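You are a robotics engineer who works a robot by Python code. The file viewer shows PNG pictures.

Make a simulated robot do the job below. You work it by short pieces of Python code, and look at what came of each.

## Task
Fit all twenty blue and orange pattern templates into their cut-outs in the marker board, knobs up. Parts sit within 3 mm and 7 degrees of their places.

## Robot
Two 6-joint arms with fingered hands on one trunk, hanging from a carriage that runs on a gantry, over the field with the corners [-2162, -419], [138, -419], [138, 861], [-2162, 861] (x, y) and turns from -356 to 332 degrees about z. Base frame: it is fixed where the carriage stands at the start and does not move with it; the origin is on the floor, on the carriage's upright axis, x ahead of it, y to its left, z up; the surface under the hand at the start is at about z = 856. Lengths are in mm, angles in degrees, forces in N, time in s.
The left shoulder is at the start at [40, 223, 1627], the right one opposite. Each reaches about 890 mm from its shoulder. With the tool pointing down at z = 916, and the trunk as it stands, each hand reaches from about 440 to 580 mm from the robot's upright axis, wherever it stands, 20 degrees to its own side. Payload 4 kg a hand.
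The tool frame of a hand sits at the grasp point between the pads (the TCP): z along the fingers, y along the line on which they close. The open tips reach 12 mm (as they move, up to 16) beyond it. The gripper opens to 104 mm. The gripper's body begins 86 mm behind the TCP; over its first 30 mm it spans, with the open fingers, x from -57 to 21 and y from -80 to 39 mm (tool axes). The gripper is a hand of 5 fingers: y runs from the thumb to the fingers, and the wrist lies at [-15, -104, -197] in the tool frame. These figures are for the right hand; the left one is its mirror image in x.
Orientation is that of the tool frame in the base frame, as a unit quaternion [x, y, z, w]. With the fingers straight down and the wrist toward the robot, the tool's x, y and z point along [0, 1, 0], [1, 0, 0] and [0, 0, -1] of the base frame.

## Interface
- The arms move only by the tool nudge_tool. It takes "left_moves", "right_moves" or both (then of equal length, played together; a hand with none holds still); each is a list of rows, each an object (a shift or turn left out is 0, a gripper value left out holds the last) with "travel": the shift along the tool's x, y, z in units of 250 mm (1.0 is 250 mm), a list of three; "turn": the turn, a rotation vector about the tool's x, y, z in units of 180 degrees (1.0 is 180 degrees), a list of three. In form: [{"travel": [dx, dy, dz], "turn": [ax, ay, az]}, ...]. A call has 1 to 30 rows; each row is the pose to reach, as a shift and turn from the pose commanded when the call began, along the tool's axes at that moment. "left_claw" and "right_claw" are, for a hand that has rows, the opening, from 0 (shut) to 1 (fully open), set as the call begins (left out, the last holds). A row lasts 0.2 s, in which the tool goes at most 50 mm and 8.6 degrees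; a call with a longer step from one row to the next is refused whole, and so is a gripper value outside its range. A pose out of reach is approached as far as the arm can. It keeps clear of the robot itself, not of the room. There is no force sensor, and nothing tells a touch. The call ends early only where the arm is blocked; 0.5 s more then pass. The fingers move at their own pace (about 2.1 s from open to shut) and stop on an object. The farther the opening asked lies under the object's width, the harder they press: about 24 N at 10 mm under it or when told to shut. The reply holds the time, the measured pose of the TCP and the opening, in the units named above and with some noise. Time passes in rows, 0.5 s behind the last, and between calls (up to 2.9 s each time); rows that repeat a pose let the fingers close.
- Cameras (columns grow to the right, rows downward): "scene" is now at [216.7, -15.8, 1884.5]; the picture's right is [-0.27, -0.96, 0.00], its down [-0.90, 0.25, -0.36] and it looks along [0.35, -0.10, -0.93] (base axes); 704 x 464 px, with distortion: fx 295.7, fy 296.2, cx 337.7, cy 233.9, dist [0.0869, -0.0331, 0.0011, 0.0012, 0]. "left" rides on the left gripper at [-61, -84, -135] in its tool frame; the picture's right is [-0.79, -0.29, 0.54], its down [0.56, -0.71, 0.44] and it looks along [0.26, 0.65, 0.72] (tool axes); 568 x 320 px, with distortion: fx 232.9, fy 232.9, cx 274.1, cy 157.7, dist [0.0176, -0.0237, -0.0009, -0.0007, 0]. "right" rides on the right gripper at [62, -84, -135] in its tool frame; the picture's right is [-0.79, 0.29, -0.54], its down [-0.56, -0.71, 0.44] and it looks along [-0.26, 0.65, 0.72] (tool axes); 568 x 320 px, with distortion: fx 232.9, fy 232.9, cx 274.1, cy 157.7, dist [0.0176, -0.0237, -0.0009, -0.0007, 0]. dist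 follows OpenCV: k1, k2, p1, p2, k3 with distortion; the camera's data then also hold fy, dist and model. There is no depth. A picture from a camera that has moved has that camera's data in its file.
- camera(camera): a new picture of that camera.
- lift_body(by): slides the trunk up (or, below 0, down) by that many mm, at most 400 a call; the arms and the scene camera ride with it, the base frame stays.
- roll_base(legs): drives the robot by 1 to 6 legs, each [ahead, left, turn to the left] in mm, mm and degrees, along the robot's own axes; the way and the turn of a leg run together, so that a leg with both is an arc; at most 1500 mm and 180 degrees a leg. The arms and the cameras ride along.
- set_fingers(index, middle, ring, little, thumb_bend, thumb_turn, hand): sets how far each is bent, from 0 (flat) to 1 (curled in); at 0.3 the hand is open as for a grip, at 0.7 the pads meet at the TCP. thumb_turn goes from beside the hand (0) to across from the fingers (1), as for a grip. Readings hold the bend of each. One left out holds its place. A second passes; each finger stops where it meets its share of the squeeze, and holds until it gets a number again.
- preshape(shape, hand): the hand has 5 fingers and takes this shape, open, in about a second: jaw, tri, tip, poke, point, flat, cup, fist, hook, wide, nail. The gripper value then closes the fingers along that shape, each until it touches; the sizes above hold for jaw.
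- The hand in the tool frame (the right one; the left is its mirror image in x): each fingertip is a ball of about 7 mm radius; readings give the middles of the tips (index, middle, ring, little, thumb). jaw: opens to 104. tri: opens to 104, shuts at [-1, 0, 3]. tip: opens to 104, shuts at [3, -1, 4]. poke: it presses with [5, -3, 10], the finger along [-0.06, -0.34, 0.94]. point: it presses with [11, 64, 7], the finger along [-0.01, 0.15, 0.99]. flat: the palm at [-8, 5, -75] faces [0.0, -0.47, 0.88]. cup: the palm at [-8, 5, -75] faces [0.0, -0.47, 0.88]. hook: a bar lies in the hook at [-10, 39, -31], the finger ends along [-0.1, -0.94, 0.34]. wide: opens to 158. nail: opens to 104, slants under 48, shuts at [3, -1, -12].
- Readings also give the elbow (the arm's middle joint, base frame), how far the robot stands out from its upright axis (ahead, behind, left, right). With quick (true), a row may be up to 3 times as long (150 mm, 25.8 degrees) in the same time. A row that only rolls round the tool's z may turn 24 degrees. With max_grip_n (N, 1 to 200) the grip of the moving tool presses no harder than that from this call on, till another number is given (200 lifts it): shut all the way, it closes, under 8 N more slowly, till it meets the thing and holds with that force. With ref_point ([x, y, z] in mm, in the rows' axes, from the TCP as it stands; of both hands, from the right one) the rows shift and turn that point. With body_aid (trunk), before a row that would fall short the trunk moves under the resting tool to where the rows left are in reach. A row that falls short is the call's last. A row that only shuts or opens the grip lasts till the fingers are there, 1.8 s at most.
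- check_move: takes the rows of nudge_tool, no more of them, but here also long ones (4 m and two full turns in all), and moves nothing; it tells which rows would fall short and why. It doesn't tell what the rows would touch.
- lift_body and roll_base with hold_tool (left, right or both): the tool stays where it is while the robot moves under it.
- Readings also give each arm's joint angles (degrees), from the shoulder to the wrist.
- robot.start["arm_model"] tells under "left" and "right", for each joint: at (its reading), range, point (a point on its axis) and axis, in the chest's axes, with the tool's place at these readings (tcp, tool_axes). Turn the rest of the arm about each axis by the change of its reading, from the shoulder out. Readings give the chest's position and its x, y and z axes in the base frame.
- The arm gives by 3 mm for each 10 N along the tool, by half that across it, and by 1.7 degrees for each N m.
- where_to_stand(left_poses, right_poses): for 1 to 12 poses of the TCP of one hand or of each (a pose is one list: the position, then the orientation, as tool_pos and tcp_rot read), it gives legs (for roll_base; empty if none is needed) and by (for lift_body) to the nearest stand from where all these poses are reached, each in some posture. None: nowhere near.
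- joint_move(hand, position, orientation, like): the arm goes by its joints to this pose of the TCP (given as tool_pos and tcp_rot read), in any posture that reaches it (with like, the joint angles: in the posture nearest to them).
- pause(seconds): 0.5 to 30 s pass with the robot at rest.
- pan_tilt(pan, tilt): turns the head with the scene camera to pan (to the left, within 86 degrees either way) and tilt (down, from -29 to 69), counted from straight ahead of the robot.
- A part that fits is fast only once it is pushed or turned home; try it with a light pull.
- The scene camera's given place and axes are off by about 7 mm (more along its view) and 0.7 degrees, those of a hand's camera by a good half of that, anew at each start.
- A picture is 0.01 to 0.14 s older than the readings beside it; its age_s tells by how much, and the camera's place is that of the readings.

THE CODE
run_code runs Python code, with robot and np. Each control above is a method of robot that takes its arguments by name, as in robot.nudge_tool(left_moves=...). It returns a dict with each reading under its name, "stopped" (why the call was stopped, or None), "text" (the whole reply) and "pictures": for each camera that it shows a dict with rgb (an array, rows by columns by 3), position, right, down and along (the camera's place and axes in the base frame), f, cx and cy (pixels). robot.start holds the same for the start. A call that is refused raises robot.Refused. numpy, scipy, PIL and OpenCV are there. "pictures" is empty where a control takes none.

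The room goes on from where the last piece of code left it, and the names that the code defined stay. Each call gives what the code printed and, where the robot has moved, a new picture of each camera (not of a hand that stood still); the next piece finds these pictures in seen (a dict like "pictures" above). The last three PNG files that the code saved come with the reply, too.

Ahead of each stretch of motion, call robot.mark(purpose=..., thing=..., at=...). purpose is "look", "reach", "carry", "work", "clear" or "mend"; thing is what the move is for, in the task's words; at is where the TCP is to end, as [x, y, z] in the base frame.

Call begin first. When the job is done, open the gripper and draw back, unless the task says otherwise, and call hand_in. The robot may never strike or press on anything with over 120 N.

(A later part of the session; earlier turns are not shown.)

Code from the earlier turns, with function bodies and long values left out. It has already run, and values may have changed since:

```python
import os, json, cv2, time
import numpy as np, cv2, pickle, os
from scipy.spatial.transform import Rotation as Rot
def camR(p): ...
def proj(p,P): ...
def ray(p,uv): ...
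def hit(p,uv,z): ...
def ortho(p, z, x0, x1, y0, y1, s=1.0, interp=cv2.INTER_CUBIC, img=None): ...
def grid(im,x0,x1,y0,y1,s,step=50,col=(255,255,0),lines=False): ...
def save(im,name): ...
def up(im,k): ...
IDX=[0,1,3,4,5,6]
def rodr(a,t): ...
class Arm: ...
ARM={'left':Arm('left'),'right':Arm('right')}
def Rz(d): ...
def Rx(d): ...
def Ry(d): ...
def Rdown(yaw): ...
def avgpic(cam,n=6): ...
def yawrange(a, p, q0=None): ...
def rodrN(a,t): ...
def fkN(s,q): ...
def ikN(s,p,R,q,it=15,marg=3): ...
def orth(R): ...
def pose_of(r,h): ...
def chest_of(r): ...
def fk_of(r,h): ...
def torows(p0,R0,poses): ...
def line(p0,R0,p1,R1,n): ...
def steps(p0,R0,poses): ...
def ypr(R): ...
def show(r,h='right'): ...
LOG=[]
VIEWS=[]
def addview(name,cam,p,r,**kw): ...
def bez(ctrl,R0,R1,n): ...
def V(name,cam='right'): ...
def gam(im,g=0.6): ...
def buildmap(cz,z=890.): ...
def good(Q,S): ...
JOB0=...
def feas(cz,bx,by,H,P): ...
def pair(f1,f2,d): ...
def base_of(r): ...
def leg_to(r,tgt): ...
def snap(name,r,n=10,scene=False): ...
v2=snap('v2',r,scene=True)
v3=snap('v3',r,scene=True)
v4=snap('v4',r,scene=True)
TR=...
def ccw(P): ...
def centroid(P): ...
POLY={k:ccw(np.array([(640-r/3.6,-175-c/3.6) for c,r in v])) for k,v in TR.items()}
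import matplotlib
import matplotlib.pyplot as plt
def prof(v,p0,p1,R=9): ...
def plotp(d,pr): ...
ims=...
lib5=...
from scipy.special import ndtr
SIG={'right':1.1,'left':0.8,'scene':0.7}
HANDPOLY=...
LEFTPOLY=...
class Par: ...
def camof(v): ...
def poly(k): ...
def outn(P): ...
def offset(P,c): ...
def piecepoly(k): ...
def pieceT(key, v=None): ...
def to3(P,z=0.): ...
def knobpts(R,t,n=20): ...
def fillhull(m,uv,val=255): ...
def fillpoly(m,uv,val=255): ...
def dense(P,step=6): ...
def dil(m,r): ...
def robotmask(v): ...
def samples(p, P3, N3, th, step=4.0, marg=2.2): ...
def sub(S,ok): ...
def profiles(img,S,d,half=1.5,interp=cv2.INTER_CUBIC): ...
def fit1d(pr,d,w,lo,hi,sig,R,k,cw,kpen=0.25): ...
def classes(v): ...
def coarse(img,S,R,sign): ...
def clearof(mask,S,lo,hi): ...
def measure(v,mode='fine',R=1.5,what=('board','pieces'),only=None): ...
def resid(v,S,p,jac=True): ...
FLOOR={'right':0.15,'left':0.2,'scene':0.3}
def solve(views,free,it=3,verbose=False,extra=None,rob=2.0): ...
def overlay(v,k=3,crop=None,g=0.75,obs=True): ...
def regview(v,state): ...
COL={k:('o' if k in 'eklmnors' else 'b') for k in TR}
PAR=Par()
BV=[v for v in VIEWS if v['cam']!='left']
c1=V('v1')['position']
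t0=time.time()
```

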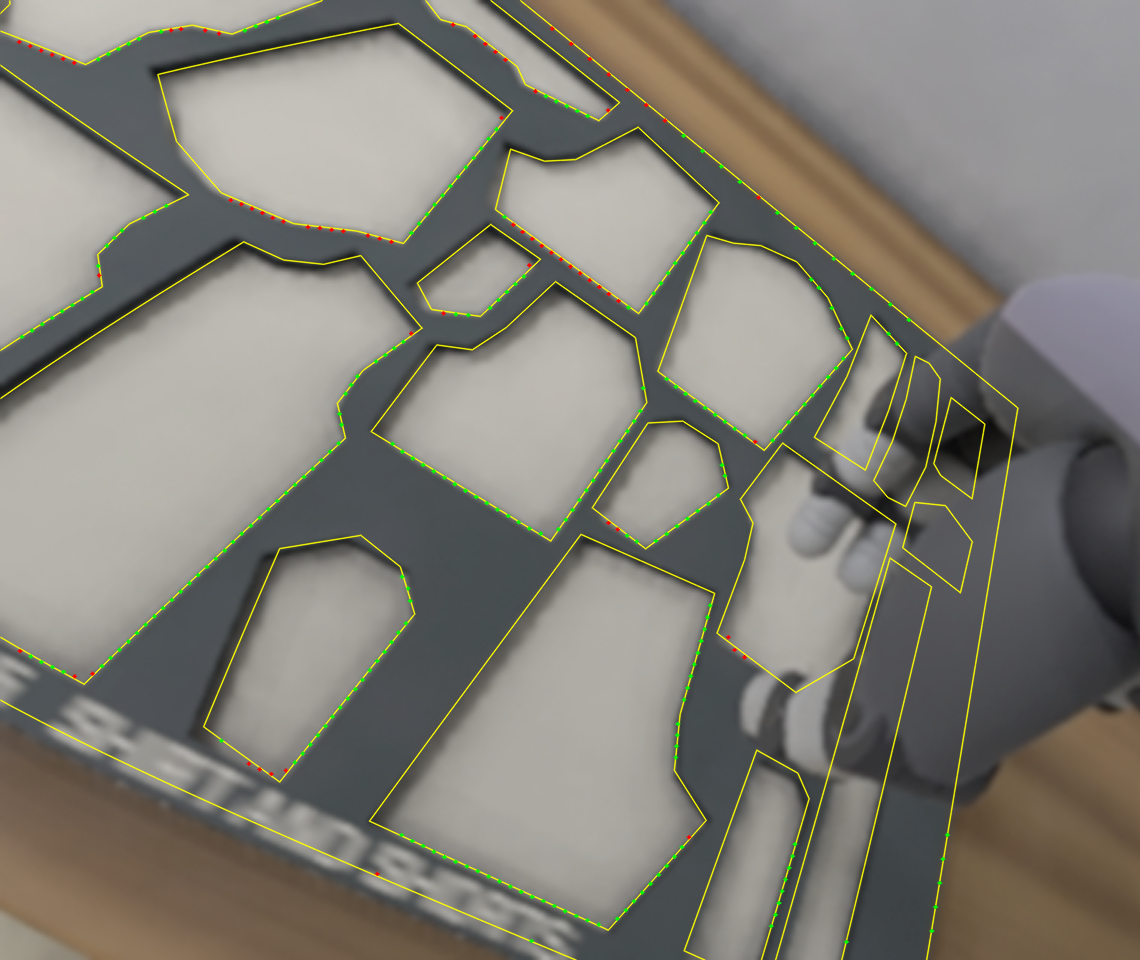

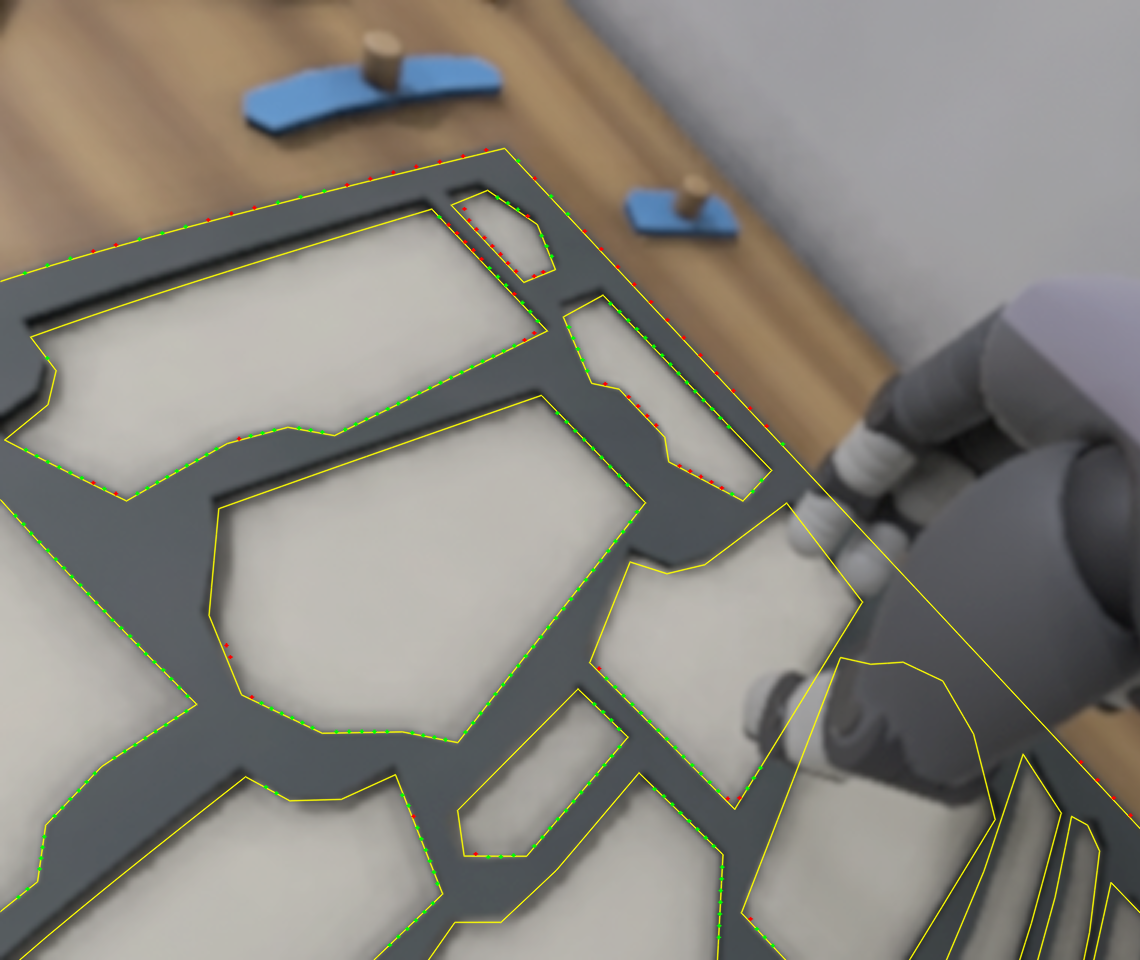

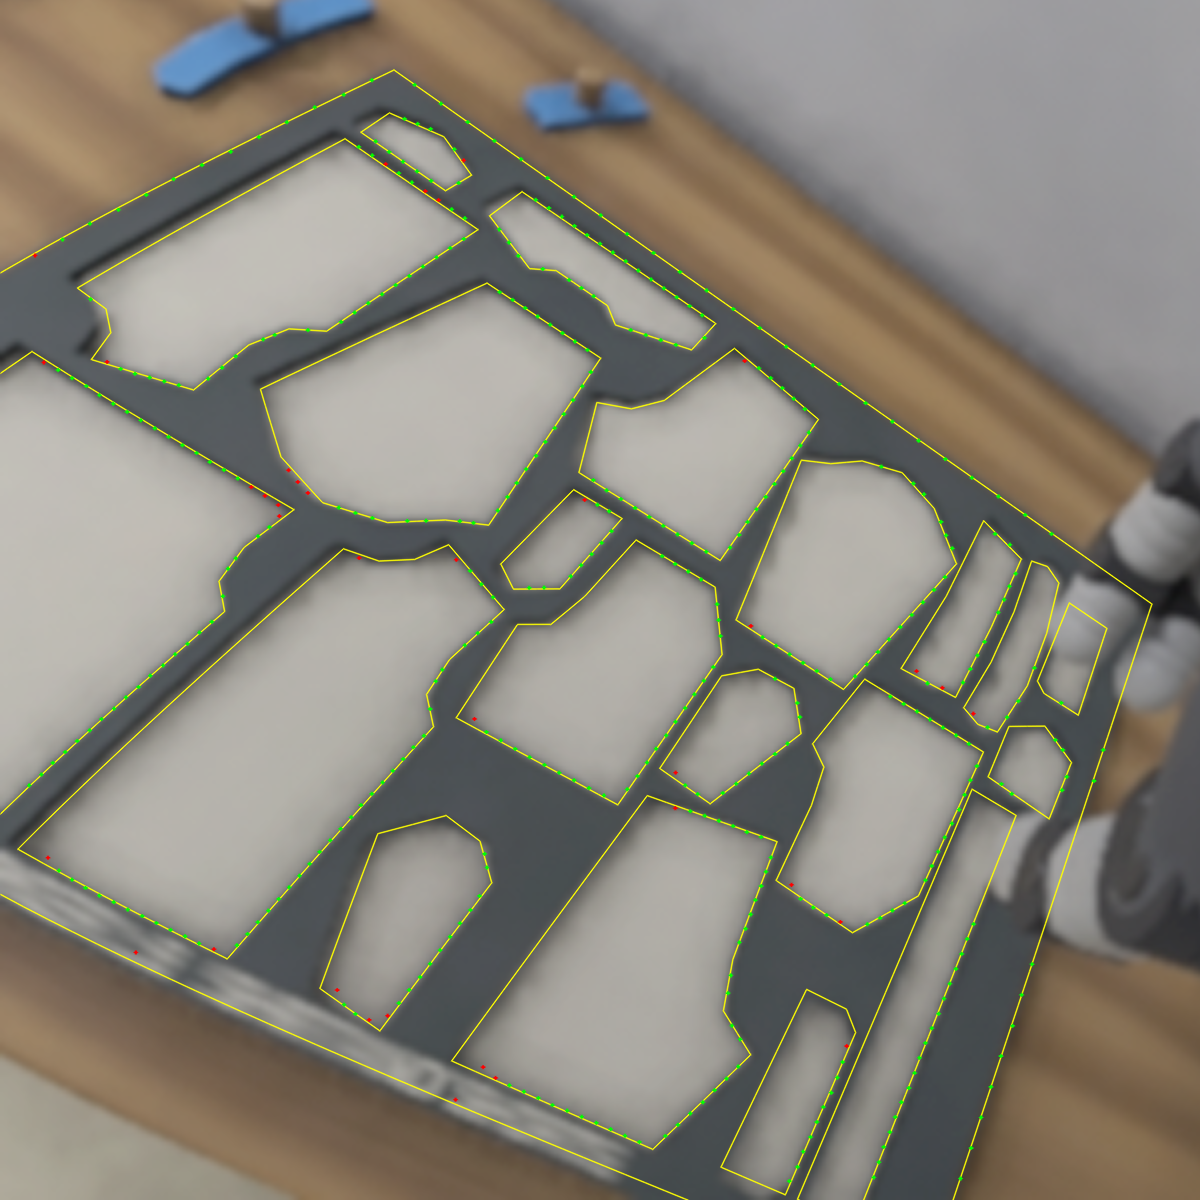

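```python
for R_ in(3,3,2,1.5):
    for v in BV: v['obs']=measure(v,'fine',R_)
    solve(BV,lambda k:k[0] in('cam','poly','view') or k=='zb',3,True)
print(PAR['zb'],PAR['cam','right'].round(4),PAR['cam','scene'].round(4))
box=(300,760,-300,320); s=2.
cl=[]
for v in(V('v1','scene'),V('v4','scene')):
    cl.append(ortho(camof(v),858,*box,s).astype(np.float32))
im=cl[0]; R_,G_,B_=im[...,0],im[...,1],im[...,2]
masks={'b':(B_-R_>22),'o':(R_-B_>92)&(R_>130)}
vis=im.astype(np.uint8).copy()
from scipy import ndimage as ndi
BLOB={}
for n,(p1,p2,dd) in JOB0.items():
    col='o' if n in('pocketA','pocketB','obackA','obackB','ofrontA','ofrontB','waist','fly') else 'b'
    m=masks[col].astype(np.uint8).copy(); cc=(int((box[3]-p1[1])*s),int((box[1]-p1[0])*s))
    cv2.circle(m,cc,int(7.5*s),1,-1); m=ndi.binary_opening(ndi.binary_fill_holes(m),iterations=4); lab,_=ndi.label(m); b=lab==lab[cc[1],cc[0]]
    rr,c_=np.nonzero(b); pts=np.stack([box[1]-(rr+.5)/s,box[3]-(c_+.5)/s],1); cen=pts.mean(0)
    cv2.drawContours(vis,cv2.findContours(b.astype(np.uint8),cv2.RETR_EXTERNAL,cv2.CHAIN_APPROX_NONE)[0],-1,(255,255,255),1)
    ref=np.zeros((360,360),np.uint8); q=((pts-cen)*s+180).round().astype(int); q=q[(q>=0).all(1)&(q<360).all(1)]; ref[q[:,1],q[:,0]]=1
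    sc=[]
    for k in TR:
        if COL[k]!=col: continue
        P=offset(poly(k),-1.2); P=P-centroid(P)
        if not 0.55<cv2.contourArea(P.astype(np.float32))*s*s/len(pts)<1.8: continue
        ious=[]
        for th in range(0,360,2):
            m=np.zeros_like(ref); cv2.fillPoly(m,[(((P@Rz(th)[:2,:2].T)*s+180)*16).astype(np.int32)],1,8,4); ious.append((m&ref).sum()/(m|ref).sum())
        ious=np.array(ious)
        for j in np.where((ious>np.roll(ious,1))&(ious>=np.roll(ious,-1)))[0]: sc.append((round(ious[j],3),k,int(j*2)))
    sc.sort(reverse=True); BLOB[n]=(cen,sc); print(n,cen.round(1),[(float(a),b,c) for a,b,c in sc[:4]])
save(vis,'a.png'); save(overlay(V('v2'),3,(0,0,380,320)),'b.png'); save(overlay(V('v3'),3,(0,0,380,320)),'c.png')
```

```text
n 2181 mad px 0.119
n 2186 mad px 0.111
n 2265 mad px 0.111
n 2282 mad px 0.111
[859.43365376] [ 3.2000e-03  6.0000e-03  4.0000e-03 -8.8890e-01  2.9715e+00 -3.2816e+00] [-5.0000e-03  6.8000e-03 -5.3000e-03  6.7196e+00  5.9490e-01 -2.7657e+00]
pocketA [686.4 226. ] [(0.635, 'r', 208), (0.633, 'r', 32), (0.632, 'r', 38), (0.623, 'k', 224)]
frontA [581.7 221.1] [(0.919, 'c', 12), (0.871, 'q', 188), (0.82, 'q', 6), (0.803, 'c', 192)]
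bpocket [538.4 138.9] [(0.869, 'j', 22), (0.865, 'j', 28), (0.859, 'j', 32), (0.858, 'j', 14)]
frontB [416.6 170.9] [(0.52, 'p', 12), (0.519, 'p', 8), (0.517, 'p', 0), (0.515, 'p', 356)]
back [416.6 170.9] [(0.52, 'p', 12), (0.519, 'p', 8), (0.517, 'p', 0), (0.515, 'p', 356)]
sleeveA [637.3  88.6] [(0.932, 'd', 174), (0.93, 'f', 352), (0.817, 'f', 190), (0.817, 'f', 186)]
sleeveB [603.1 -12.5] [(0.934, 'f', 352), (0.932, 'd', 174), (0.813, 'f', 190), (0.813, 'f', 186)]
obackA [508.2  42. ] [(0.909, 'n', 4), (0.906, 'n', 0), (0.901, 's', 178), (0.869, 'e', 196)]
obackB [407.4  42. ] [(0.898, 'l', 16), (0.892, 'e', 18), (0.867, 'n', 190), (0.843, 's', 4)]
waist [363.8 -10.2] []
ofrontA [513.9 -59.2] [(0.884, 'n', 88), (0.884, 'n', 84), (0.865, 'l', 272), (0.789, 'l', 102)]
ofrontB [438.3 -42.3] [(0.933, 'l', 182), (0.855, 'n', 0), (0.789, 'e', 192), (0.787, 'e', 184)]
pocketB [355.9 -86.2] [(0.877, 'r', 264), (0.82, 'm', 284), (0.817, 'm', 288), (0.813, 'm', 280)]
yoke [589.7 -83. ] [(0.863, 'b', 70), (0.814, 'g', 342), (0.796, 'b', 250), (0.788, 'g', 160)]
collar [ 441.7 -115.1] [(0.878, 'g', 16), (0.847, 'b', 106), (0.823, 'h', 16), (0.811, 'g', 196)]
stand [ 609.1 -150.4] [(0.874, 'h', 180), (0.748, 'h', 0), (0.685, 'g', 180), (0.672, 'b', 272)]
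fly [701.8 -96.2] []
cuffA [ 672.1 -230.6] [(0.858, 'a', 74), (0.799, 'a', 246), (0.794, 'a', 250), (0.788, 'a', 254)]
placket [ 436.7 -170.2] [(0.766, 'a', 292), (0.757, 'a', 286), (0.755, 'a', 116), (0.623, 'a', 138)]
cuffB [ 359.4 -169.1] [(0.826, 't', 332), (0.826, 't', 154), (0.792, 'i', 330), (0.791, 'i', 152)]
at 8 s; pictures: a.png, b.png, c.png
```

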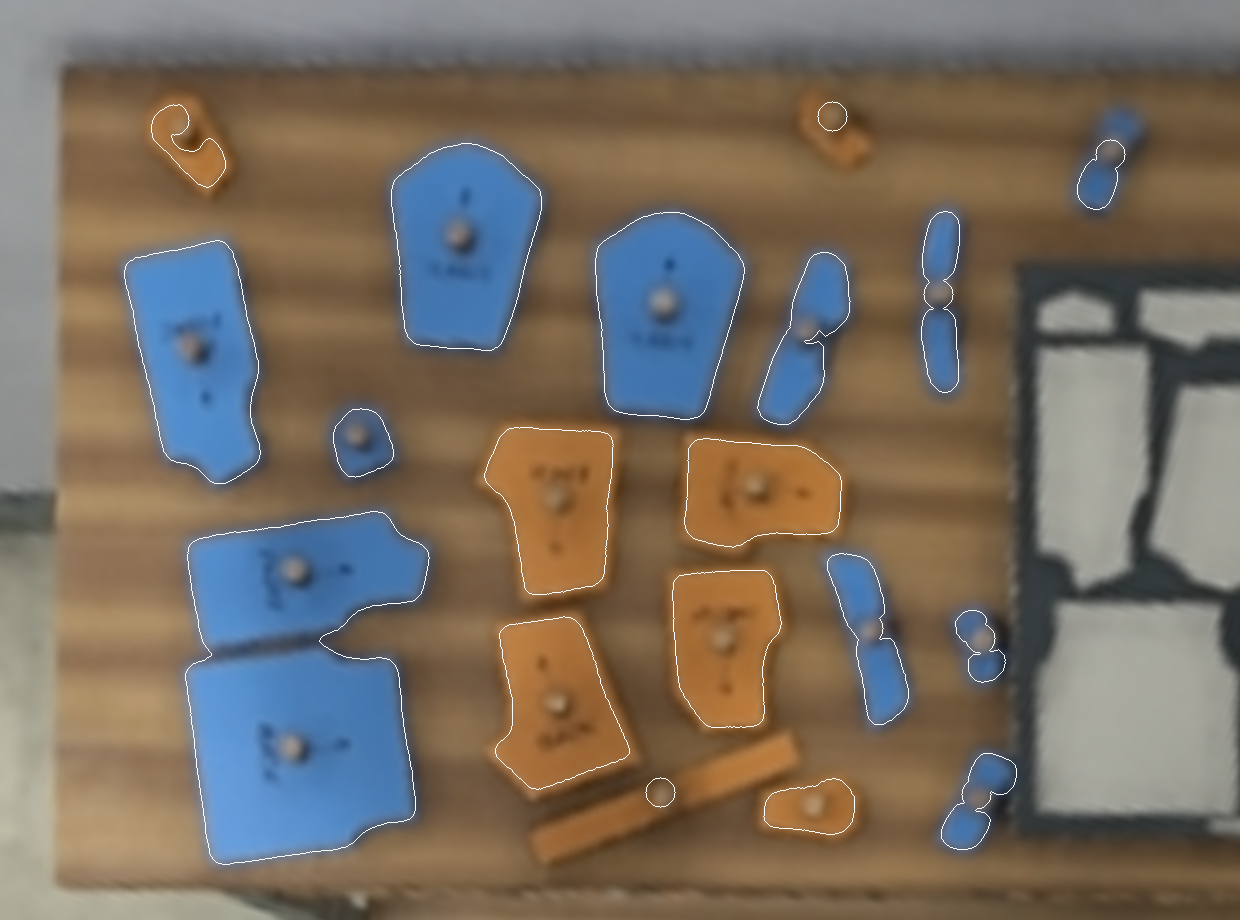

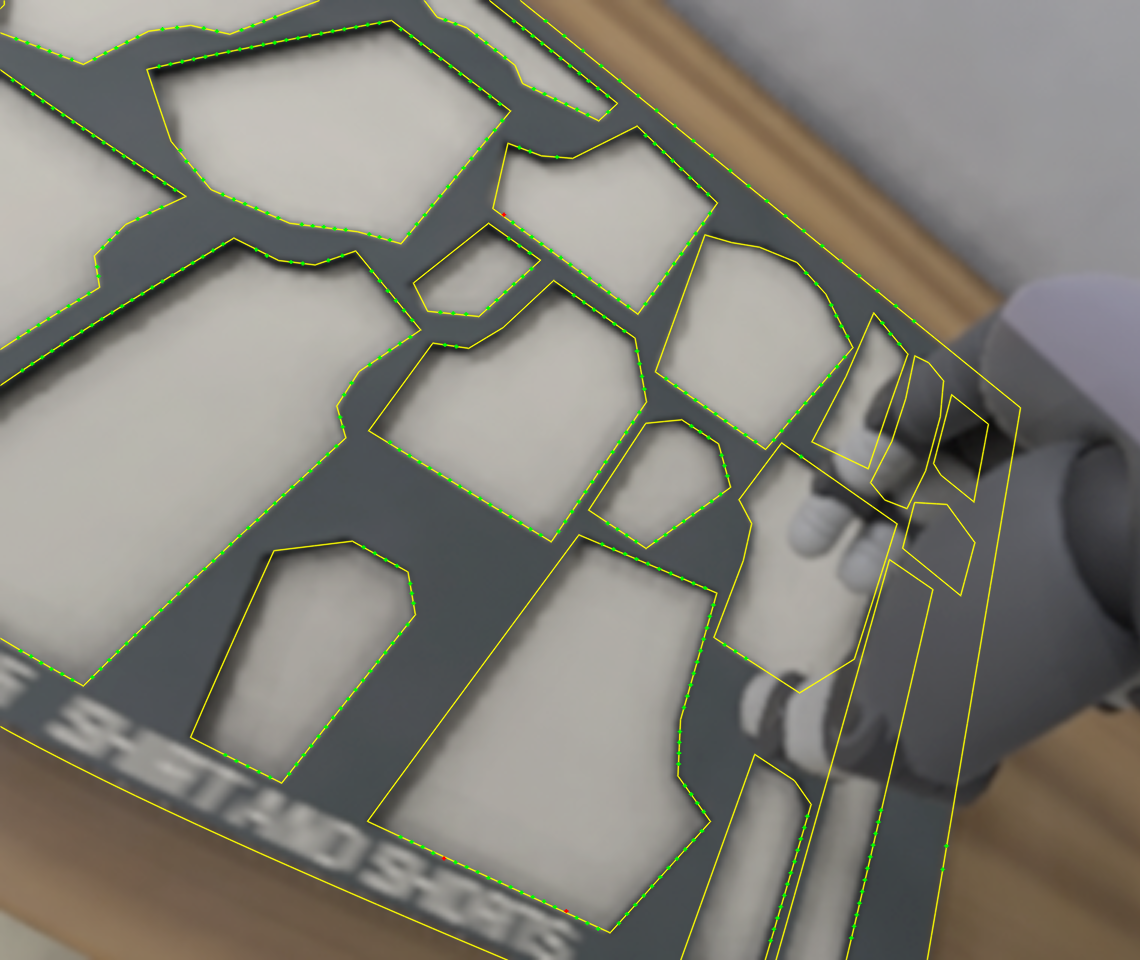

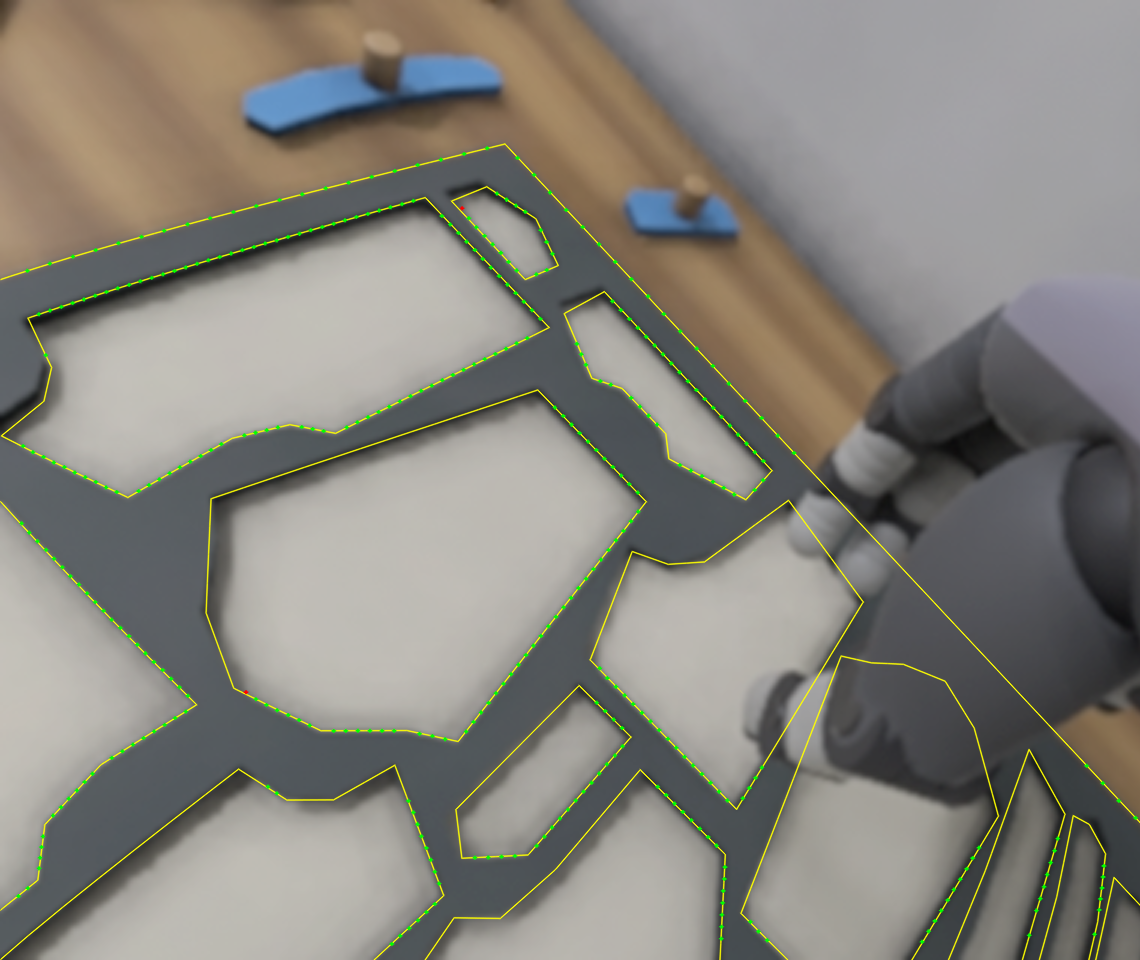

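```python
lib6 = r'''
def measure_knobs(v,R=1.5,only=None):
    p=camof(v); img=v['rgb'].astype(np.float32); sig=SIG[v['cam']]; out=[]; rm=dil(robotmask(v),2); H_,W_=rm.shape
    d=np.arange(-5-R,5+R,0.5); kr,kh=PAR['kr'][0],PAR['kh'][0]
    for k,key in v['state'].items():
        if only is not None and k not in only: continue
        Rm,t=pieceT(key); c=(p['position']-t)@Rm; dist=np.linalg.norm(c); rpx=kr*p['f']/dist
        if rpx<3: continue
        a0=np.arctan2(c[1],c[0]); n=int(min(20,max(8,rpx*2))); a=a0+(np.arange(n)+.5)*2*np.pi/n; near=np.cos(a-a0)>0
        hp=np.linalg.norm(proj(p,t+Rm[:,2]*kh)-proj(p,t))
        if not np.isfinite(hp): continue
        T=list(a[~near]); Hh=[1.]*int((~near).sum())
        nn=a[np.cos(a-a0)>0.3]; T+=list(nn); Hh+=[0.]*len(nn)
        if hp>5:
            nn=a[np.cos(a-a0)>0.6]; T+=list(nn); Hh+=[1.]*len(nn)
        T=np.array(T);Hh=np.array(Hh); nc=len(T)
        da=np.arccos(min(1,kr/np.hypot(c[0],c[1]))); hs=np.linspace(0.2,0.8,int(hp/3)) if hp>3 else np.array([])
        T=np.r_[T,[a0+da]*len(hs),[a0-da]*len(hs)]; Hh=np.r_[Hh,hs,hs]
        L=np.stack([kr*np.cos(T),kr*np.sin(T),kh*Hh],1); N3=np.stack([np.cos(T),np.sin(T),0*T],1); tg=np.stack([-np.sin(T),np.cos(T),0*T],1); tg[nc:]=[0,0,1]
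        X=L@Rm.T+t; uv=proj(p,X); tu=proj(p,X+0.2*tg@Rm.T)-uv; tu/=np.linalg.norm(tu,axis=1,keepdims=True); n2=np.stack([tu[:,1],-tu[:,0]],1)
        n2*=np.sign(((proj(p,X+0.2*N3@Rm.T)-uv)*n2).sum(1))[:,None]
        S=dict(E=np.zeros(len(T),int),T=T,H=Hh,uv=uv,n=n2); S=sub(S,np.isfinite(n2).all(1)&(uv[:,0]>4)&(uv[:,0]<W_-5)&(uv[:,1]>4)&(uv[:,1]<H_-5))
        N=len(S['T'])
        if not N: continue
        lo=np.full(N,-2.2*sig-0.4*R); hi=-lo
        o,se,ok,co,rms=fit1d(profiles(img,S,d,half=0.6),d,np.zeros(N),lo,hi,sig,R,0.2,np.ones(3))
        ok&=clearof(rm,S,lo,hi)&(co[:,0,0]>co[:,0,2])&(np.abs(co[:,0]-co[:,2]).max(1)>25)
        S.update(o=o,se=se+0.2,kind='knob',k=k,key=key); S=sub(S,ok&(se<0.8)); S['u']=S['uv']+S['o'][:,None]*S['n']
        if len(S['E']): out.append(S)
    return out
def remeasure(vs,R=1.5,knobs=True,**kw):
    for v in vs: v['obs']=measure(v,'fine',R,**kw)+(measure_knobs(v,max(R,2),kw.get('only')) if knobs else [])
'''
open('lib6.py','w').write(lib6); exec(lib6)
INIT={'c':(581.7,221.1,12),'q':(470,172,-82),'p':(383,172,-83),'j':(538.4,138.9,22),'f':(637.3,88.6,-8),'d':(603.1,-12.5,174),'s':(508,42,178),'e':(407,42,18),'o':(361,-11,-69),
'n':(514,-59,86),'l':(438,-42,182),'r':(356,-86,-96),'m':(689,228,35),'b':(590,-83,70),'g':(442,-115,16),'h':(609,-150,180),'k':(694,-97,218),'a':(437,-170,-70),'t':(359,-169,-28),'i':(678,-234,-25)}
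NAME={'a':'blue placket','b':'blue yoke','c':'blue FRONT (1)','d':'blue SLEEVE (1)','e':'orange BACK (1)','f':'blue SLEEVE (2)','g':'blue collar','h':'blue collar stand','i':'blue cuff (1)','j':'blue pocket','k':'orange fly','l':'orange FRONT (1)','m':'orange pocket (1)','n':'orange FRONT (2)','o':'orange waistband','p':'blue BACK','q':'blue FRONT (2)','r':'orange pocket (2)','s':'orange BACK (2)','t':'blue cuff (2)'}
STATE={}
for k,x in INIT.items():
    PAR.add(('knob',k),centroid(poly(k)),3); PAR.add(('table',k,0),x,[20,20,30]); STATE[k]=('table',k,0)
for v in VIEWS: v['state']=dict(STATE)
PAR.add('zt',853,5)
t0=time.time()
for R_ in(6,4,3):
    for v in VIEWS: v['obs']=measure(v,'fine',1.5,what=('board',))+measure(v,'coarse',R_ if v['cam']!='scene' else 2.5,what=('pieces',))
    solve(VIEWS,lambda k:k[0] in('cam','table') or k in('zb','zt'),2,True)
ALLF=lambda k:k[0] in('cam','table','poly','view','bias','intr','knob','seat','free') or k in('zb','zt','clear','kr','kh','zs')
for R_ in(2.5,2,1.5):
    remeasure(VIEWS,R_); sd=solve(VIEWS,ALLF,2,True)
print(time.time()-t0)
for k in PAR.v:
    if isinstance(k,str) or k[0] in('cam','bias','intr'): print(k,PAR[k].round(4),sd.get(k,np.zeros(1)).round(4))
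for k in INIT: print(k,PAR['table',k,0].round(1),(PAR['knob',k]-centroid(poly(k))).round(1))
save(overlay(V('v4'),4,(0,0,330,260)),'a.png'); save(overlay(V('v1','left'),4,(290,0,568,320)),'b.png'); save(overlay(V('v4','scene'),7,(290,170,480,340),obs=False),'c.png')
```

```text
n 4085 mad px 0.222
n 4147 mad px 0.223
n 4132 mad px 0.222
n 4407 mad px 0.11
n 4497 mad px 0.106
n 4507 mad px 0.107
20.914403200149536
('cam', 'right') [ 3.5000e-03  4.9000e-03  4.1000e-03 -5.2520e-01  2.5464e+00 -3.8194e+00] [6.0000e-04 6.0000e-04 6.0000e-04 1.2045e+00 9.9540e-01 1.5677e+00]
('intr', 'right') [ 0.0005 -0.0353 -0.2444] [0.0004 0.1505 0.1414]
('bias', 'right', 'pocket') [0.1509] [0.0285]
('bias', 'right', 'piece') [0.2121] [0.0296]
('bias', 'right', 'knob') [0.0432] [0.0729]
('cam', 'left') [-1.4000e-03  7.4000e-03  1.4300e-02  2.8473e+00 -1.2930e+00 -6.3470e-01] [1.0000e-03 1.1000e-03 7.0000e-04 1.2666e+00 1.0225e+00 1.6163e+00]
('intr', 'left') [-0.     -0.038   0.0384] [0.0005 0.1792 0.1749]
('bias', 'left', 'pocket') [0.] [0.1]
('bias', 'left', 'piece') [0.2126] [0.0283]
('bias', 'left', 'knob') [-0.0853] [0.0694]
('cam', 'scene') [-3.6000e-03  5.1000e-03 -5.3000e-03  8.6885e+00  1.5706e+00 -2.6595e+00] [1.2000e-03 8.0000e-04 7.0000e-04 1.0036e+00 1.4110e+00 2.1203e+00]
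('intr', 'scene') [-1.000e-04 -1.690e-02 -1.255e-01] [0.0005 0.1716 0.1822]
('bias', 'scene', 'pocket') [0.041] [0.022]
('bias', 'scene', 'piece') [0.028] [0.0158]
('bias', 'scene', 'knob') [0.] [0.1]
zt [852.1387] [2.1719]
th [3.] [0.]
zb [860.2163] [2.1719]
depth [3.] [0.]
clear [0.8112] [0.052]
kr [5.4562] [0.0718]
kh [14.4746] [0.122]
zs [863.] [5.]
c [584.  222.1  12.8] [ 0.5 -0.2]
q [471.9 170.  -81. ] [ 0.1 -0.2]
p [384.6 171.  -82.1] [0.5 0.3]
j [539.8 140.1  17.3] [-0.   0.6]
f [639.1  89.3  -4.6] [ 0.1 -0. ]
d [604.9 -12.3 174.6] [-0.2  0.1]
s [509.   41.1 178.3] [-0.   0.3]
e [407.5  40.7  19.7] [ 0.7 -0.5]
o [362.5 -12.8 -68.3] [0.1 1.3]
n [513.8 -58.3  86.4] [-0.  1.]
l [438.5 -42.  183.1] [ 0.5 -0. ]
r [355.8 -86.1 -95.9] [-0. -0.]
m [690.9 225.7  47.3] [-0.  -0.2]
b [591.6 -83.2  71.2] [-0.1 -0. ]
g [ 441.8 -114.8   15.9] [-0.7  0.8]
h [ 610.3 -149.6  180.3] [-0.  -0.9]
k [697.3 -96.4 225.5] [-0.4  1.2]
a [ 437.1 -171.   -74.4] [ 0.2 -0. ]
t [ 358.5 -168.7  -29.4] [-0. -0.]
i [ 682.8 -234.2  -23.1] [0.9 0.4]
at 8 s; pictures: a.png, b.png, c.png
```

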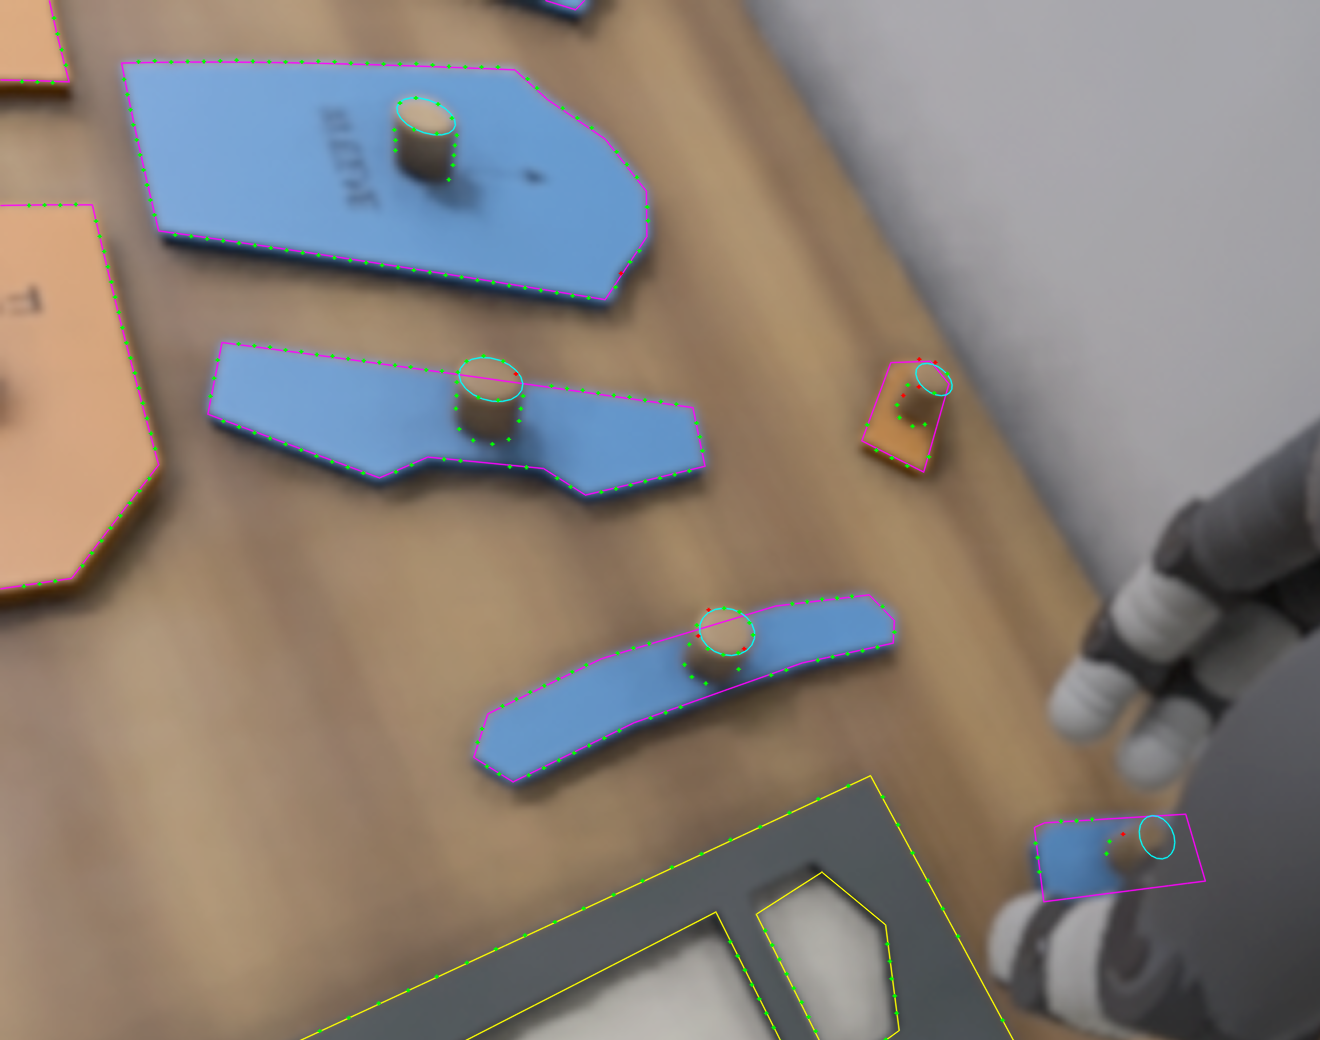

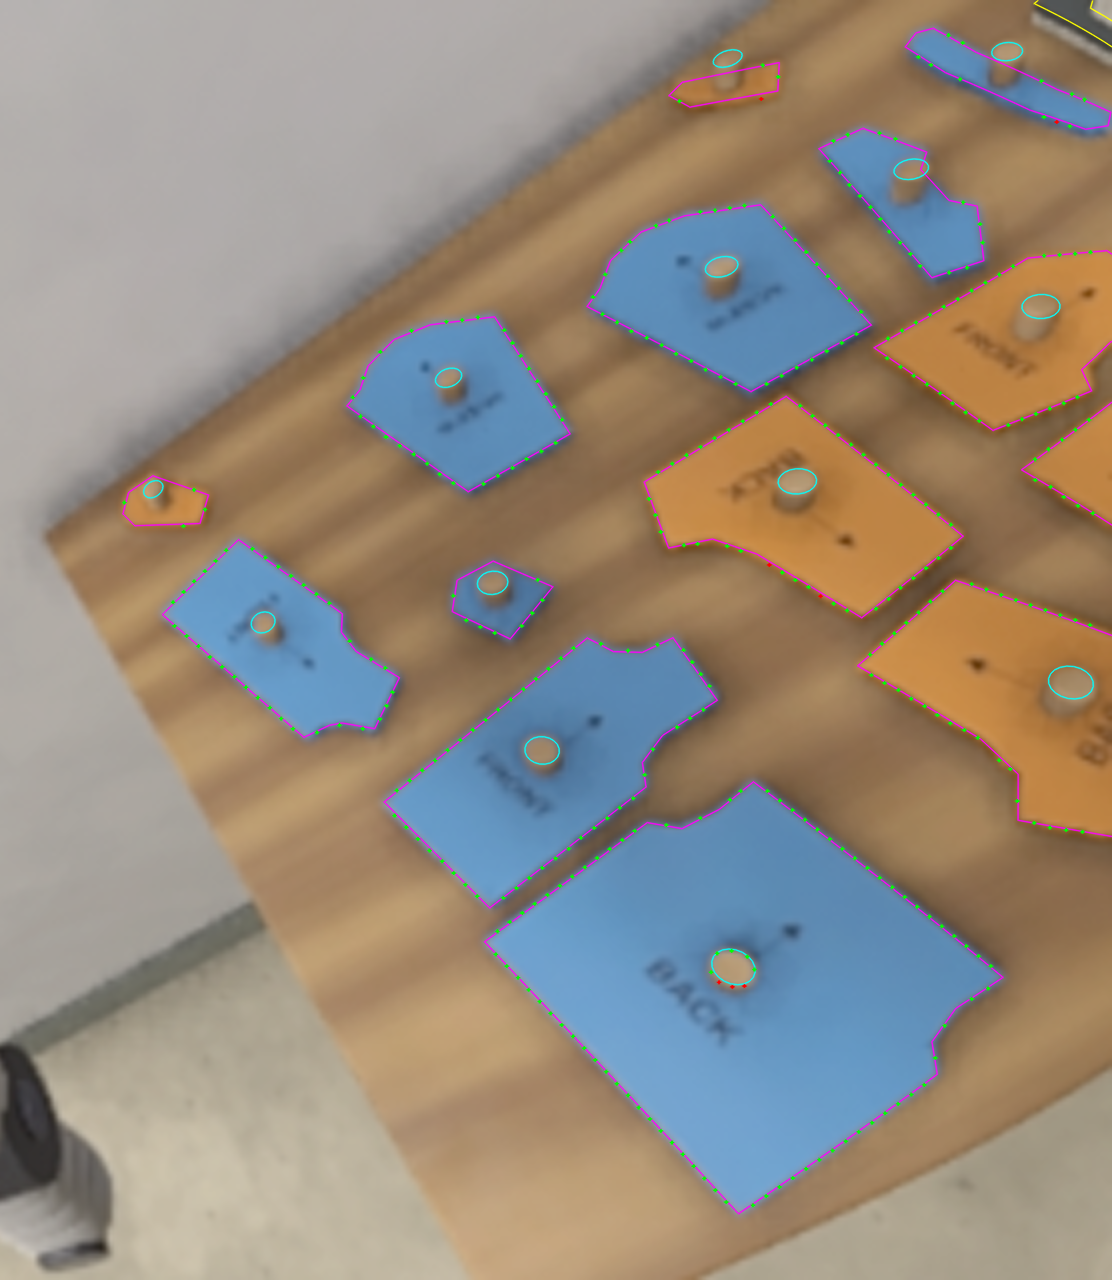

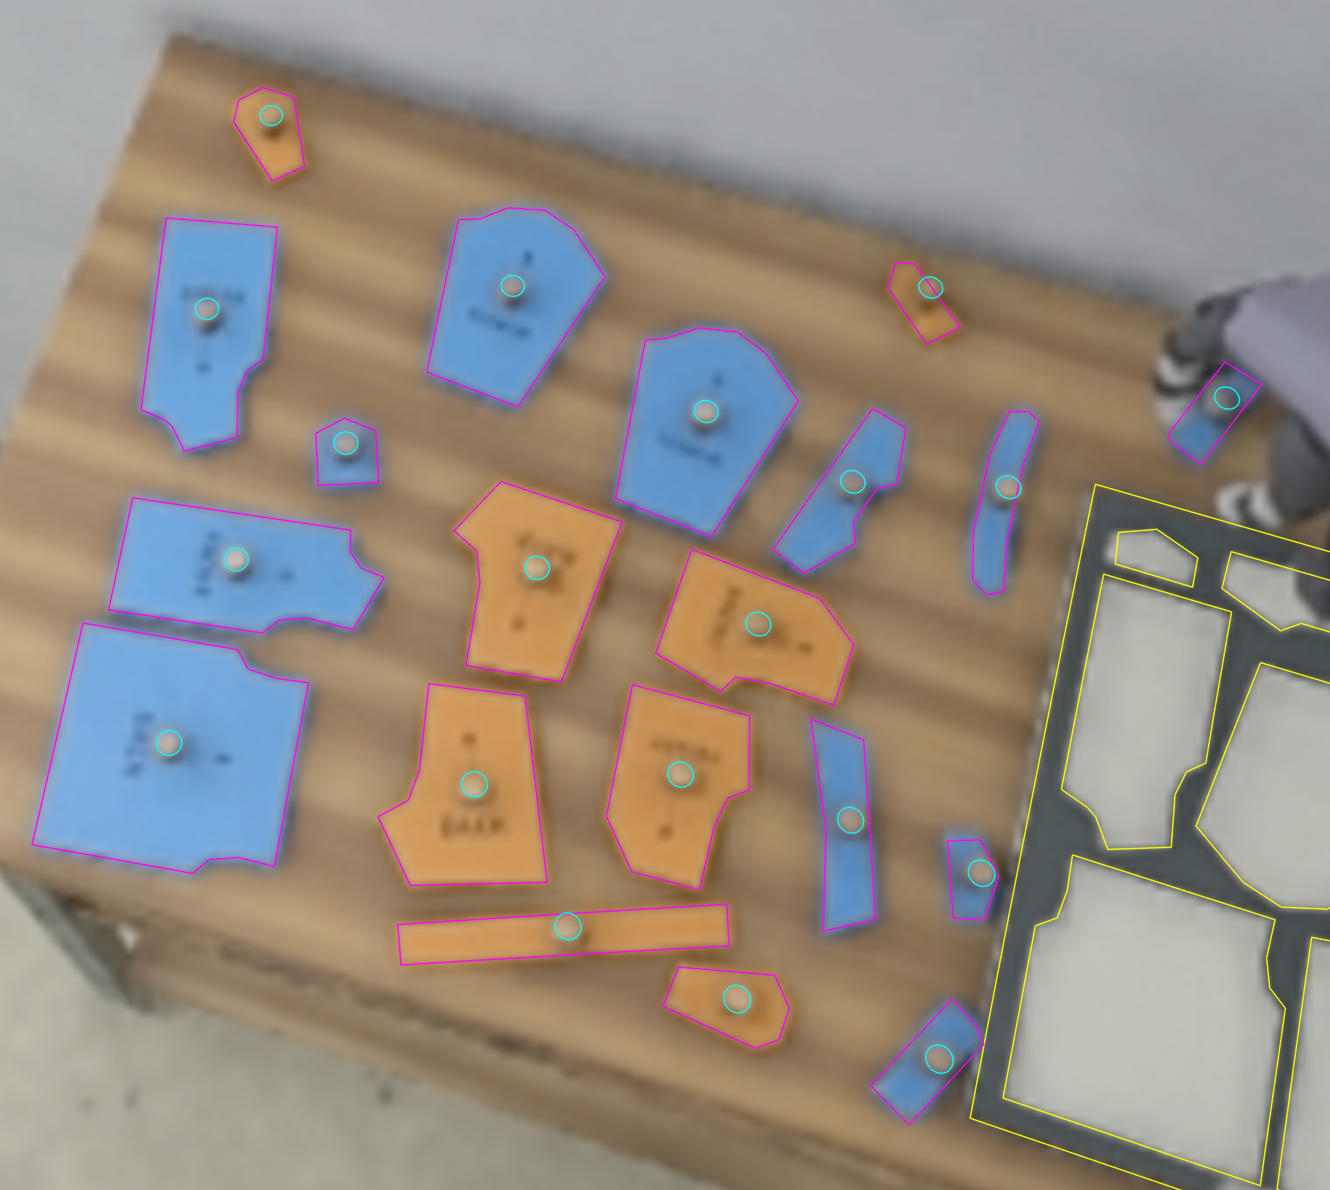

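```python
def mirror_map(k1,k2):
    A_=poly(k1); B_=poly(k2); best=None; n=len(A_)
    for s in range(n):
        idx=(s-np.arange(n))%n
        for M in(np.diag([1,-1.]),np.diag([-1,1.])):
            d=(A_-A_.mean(0))@M-(B_[idx]-B_.mean(0)); e=np.sqrt((d**2).sum(1).mean())
            if best is None or e<best[0]: best=(e,idx,M,d)
    return best
for a_,b_ in[('c','q'),('d','f'),('e','s'),('l','n'),('m','r'),('i','t')]+[(k,k) for k in 'abghjopdf']:
    e,idx,M,d=mirror_map(a_,b_); print(a_,b_,round(e,2),np.diag(M),np.linalg.norm(d,axis=1).round(1))
for k in 'df': print(k,(poly(k)-centroid(poly(k))).round(1).tolist())
def tcp_cal():
    T=[];Q=[]
    for v in VIEWS:
        if v['cam']=='right' and not v.get('loaded'):
            C=camR(v)
            for p,R in(pose_of(v['read'],'right'),fk_of(v['read'],'right')): T.append(C.T@(p-v['position'])); Q.append(C.T@R)
    return np.mean(T,0),orth(np.mean(Q,0)),np.std(T,0),len(T)
TC=tcp_cal(); print(TC)
def tcp_of(v):
    C=camR(v); return v['position']+C@TC[0],C@TC[1]
def drawtips(v,k=8,crop=(230,130,330,280)):
    im=up(gam(v['rgb'],0.75),k).copy(); p=camof(v); t,R=tcp_of(v)
    for i in(0,1,4):
        P=t+R@np.array(v['read']['right_fingertips'][i]); u=P-p['position']; dist=np.linalg.norm(u); u/=dist
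        e1=np.cross(u,[0,0,1]); e1/=np.linalg.norm(e1); e2=np.cross(u,e1); a=np.linspace(0,2*np.pi,30)
        uv=(proj(p,P+7*(np.cos(a)[:,None]*e1+np.sin(a)[:,None]*e2))+0.5)*k-0.5
        cv2.polylines(im,[(uv*16).astype(np.int32)],True,(255,255,0),1,cv2.LINE_AA,4)
    return im[crop[1]*k:crop[3]*k,crop[0]*k:crop[2]*k]
save(np.hstack([drawtips(V('v4'),6),drawtips(V('v2'),6)]),'a.png')
for n in('v1','v2','v3','v4'): print(V(n)['read']['right_fingertips'])
```

```text
c q 1.34 [-1.  1.] [1.6 1.5 2.4 2.2 1.  0.3 0.6 0.5 0.9 0.6]
d f 9.91 [-1.  1.] [ 7.9 11.7 11.5 11.5 12.5  7.7  7.   7.6]
e s 0.62 [ 1. -1.] [0.  1.  0.2 0.8 0.7 0.5 0.4]
l n 1.0 [-1.  1.] [1.2 1.8 0.2 0.5 0.8 1.2 0.8 0.6]
m r 1.26 [ 1. -1.] [0.2 1.8 1.1 0.6 1.5 1.5]
i t 6.02 [-1.  1.] [ 5.9 10.1  5.5  1.8  3.3]
a a 1.82 [ 1. -1.] [1.5 1.1 3.1 1.1 1.5]
b b 0.33 [ 1. -1.] [0.4 0.3 0.2 0.2 0.3 0.4 0.4 0.4]
g g 2.53 [-1.  1.] [2.8 3.1 0.4 3.4 0.4 3.1]
h h 1.35 [-1.  1.] [0.8 0.8 0.6 2.1 1.9 0.3 0.3 1.9 2.1 0.6]
j j 2.16 [ 1. -1.] [2.4 1.8 2.2 1.8 2.4]
o o 1.37 [-1.  1.] [1.2 1.6 1.6 1.2]
p p 1.19 [ 1. -1.] [1.8 1.1 0.8 1.1 1.1 0.8 1.1 1.8 0.7 0.7]
d d 9.32 [ 1. -1.] [ 7.4 11.6 10.6 10.6 11.6  7.4  6.8  6.8]
f f 10.49 [ 1. -1.] [ 7.8  8.2 12.5 12.5 12.5 12.5  8.2  7.8]
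d [[-28.8, 38.8], [-46.2, 17.1], [-51.5, 0.7], [-46.4, -17.2], [-35.6, -29.1], [-30.2, -38.8], [50.9, -24.0], [51.2, 23.6]]
f [[-51.3, -23.4], [28.5, -38.6], [46.7, -16.0], [51.6, 0.8], [45.8, 18.4], [35.2, 28.7], [30.5, 38.8], [-50.9, 23.7]]
(array([  0.23239243,  34.31678187, 168.09627886]), array([[-0.78907512,  0.28863992, -0.54226143],
       [-0.55801893, -0.70589549,  0.43626418],
       [-0.25685664,  0.64683735,  0.7180711 ]]), array([0.50581081, 0.69279684, 0.61210927]), 10)
[[8.2, 23.3, 4.2], [-10.2, 21.9, 3.9], [-25.5, -6.0, -54.9], [-41.2, -10.6, -62.2], [1.7, -23.0, 2.1]]
[[8.2, 23.3, 4.2], [-10.0, 23.7, 4.3], [-25.5, -6.0, -54.9], [-41.2, -10.6, -62.2], [1.7, -23.0, 2.1]]
[[8.2, 23.3, 4.2], [-10.0, 23.7, 4.3], [-25.5, -6.0, -54.9], [-41.2, -10.6, -62.2], [1.7, -23.0, 2.1]]
[[8.2, 23.3, 4.2], [-10.0, 23.7, 4.3], [-25.5, -6.0, -54.9], [-41.2, -10.6, -62.2], [1.7, -23.0, 2.1]]
at 8 s; pictures: a.png
```

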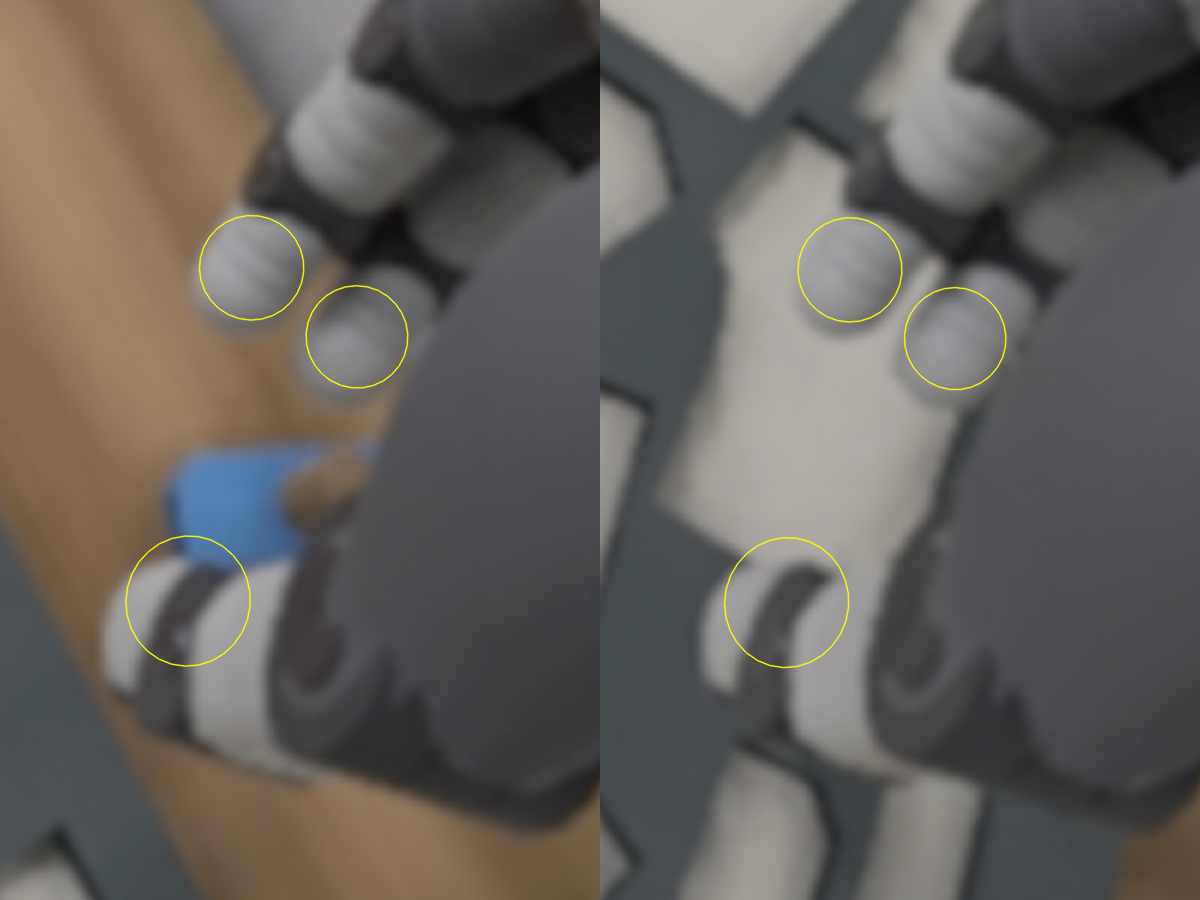

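```python
def patch(v,c,z,half=40,s=4.,th=0,g=0.75,half2=None):
    p=camof(v); n=int(2*half*s); h2=half2 or half; m=int(2*h2*s)
    X=half-(np.arange(n)+.5)/s; Y=h2-(np.arange(m)+.5)/s
    L=np.stack([np.repeat(X[:,None],m,1),np.repeat(Y[None],n,0)],-1)@Rz(th)[:2,:2].T+np.array(c[:2])
    uv=np.nan_to_num(proj(p,to3(L,z)),nan=-100).astype(np.float32)
    im=gam(cv2.remap(v['rgb'],uv[...,0],uv[...,1],cv2.INTER_CUBIC),g); cv2.putText(im,v['name']+' '+v['cam'],(3,14),0,0.45,(255,255,0),1,cv2.LINE_AA); return im
zp=PAR['zt'][0]+PAR['th'][0]; zb=PAR['zb'][0]
r1=[patch(v,PAR['table','i',0],zp,36,5,PAR['table','i',0][2],half2=20) for v in(V('v3'),V('v1'),V('start'),V('v3','scene'))]+[patch(v,PAR['table','t',0],zp,36,5,PAR['table','t',0][2],half2=20) for v in(V('v2','scene'),V('v3','scene'),V('v4','scene'))]
r2=[patch(v,PAR['knob','i'],zb,36,5,half2=20) for v in(V('v3'),V('v1'),V('v2','scene'),V('v4','scene'))]+[patch(v,PAR['knob','t'],zb,36,5,half2=20) for v in(V('v1'),V('v2'),V('v4','scene'))]
save(np.vstack([np.hstack(r1),np.hstack(r2)]),'a.png')
r1=[patch(V('start','left'),PAR['table','f',0],zp,60,4,PAR['table','f',0][2],half2=45),patch(V('start','left'),PAR['table','d',0],zp,60,4,PAR['table','d',0][2]+180,half2=45),patch(V('v4'),PAR['table','d',0],zp,60,4,PAR['table','d',0][2]+180,half2=45),patch(V('v1','left'),PAR['table','f',0],zp,60,4,PAR['table','f',0][2],half2=45)]
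r2=[patch(V('v2'),PAR['knob','f'],zb,60,4,0,half2=45),patch(V('v3'),PAR['knob','d'],zb,60,4,180,half2=45),patch(V('v2'),PAR['knob','d'],zb,60,4,180,half2=45),patch(V('v1'),PAR['knob','f'],zb,60,4,0,half2=45)]
save(np.vstack([np.hstack(r1),np.hstack(r2)]),'b.png')
```

```text
at 8 s; pictures: a.png, b.png
```

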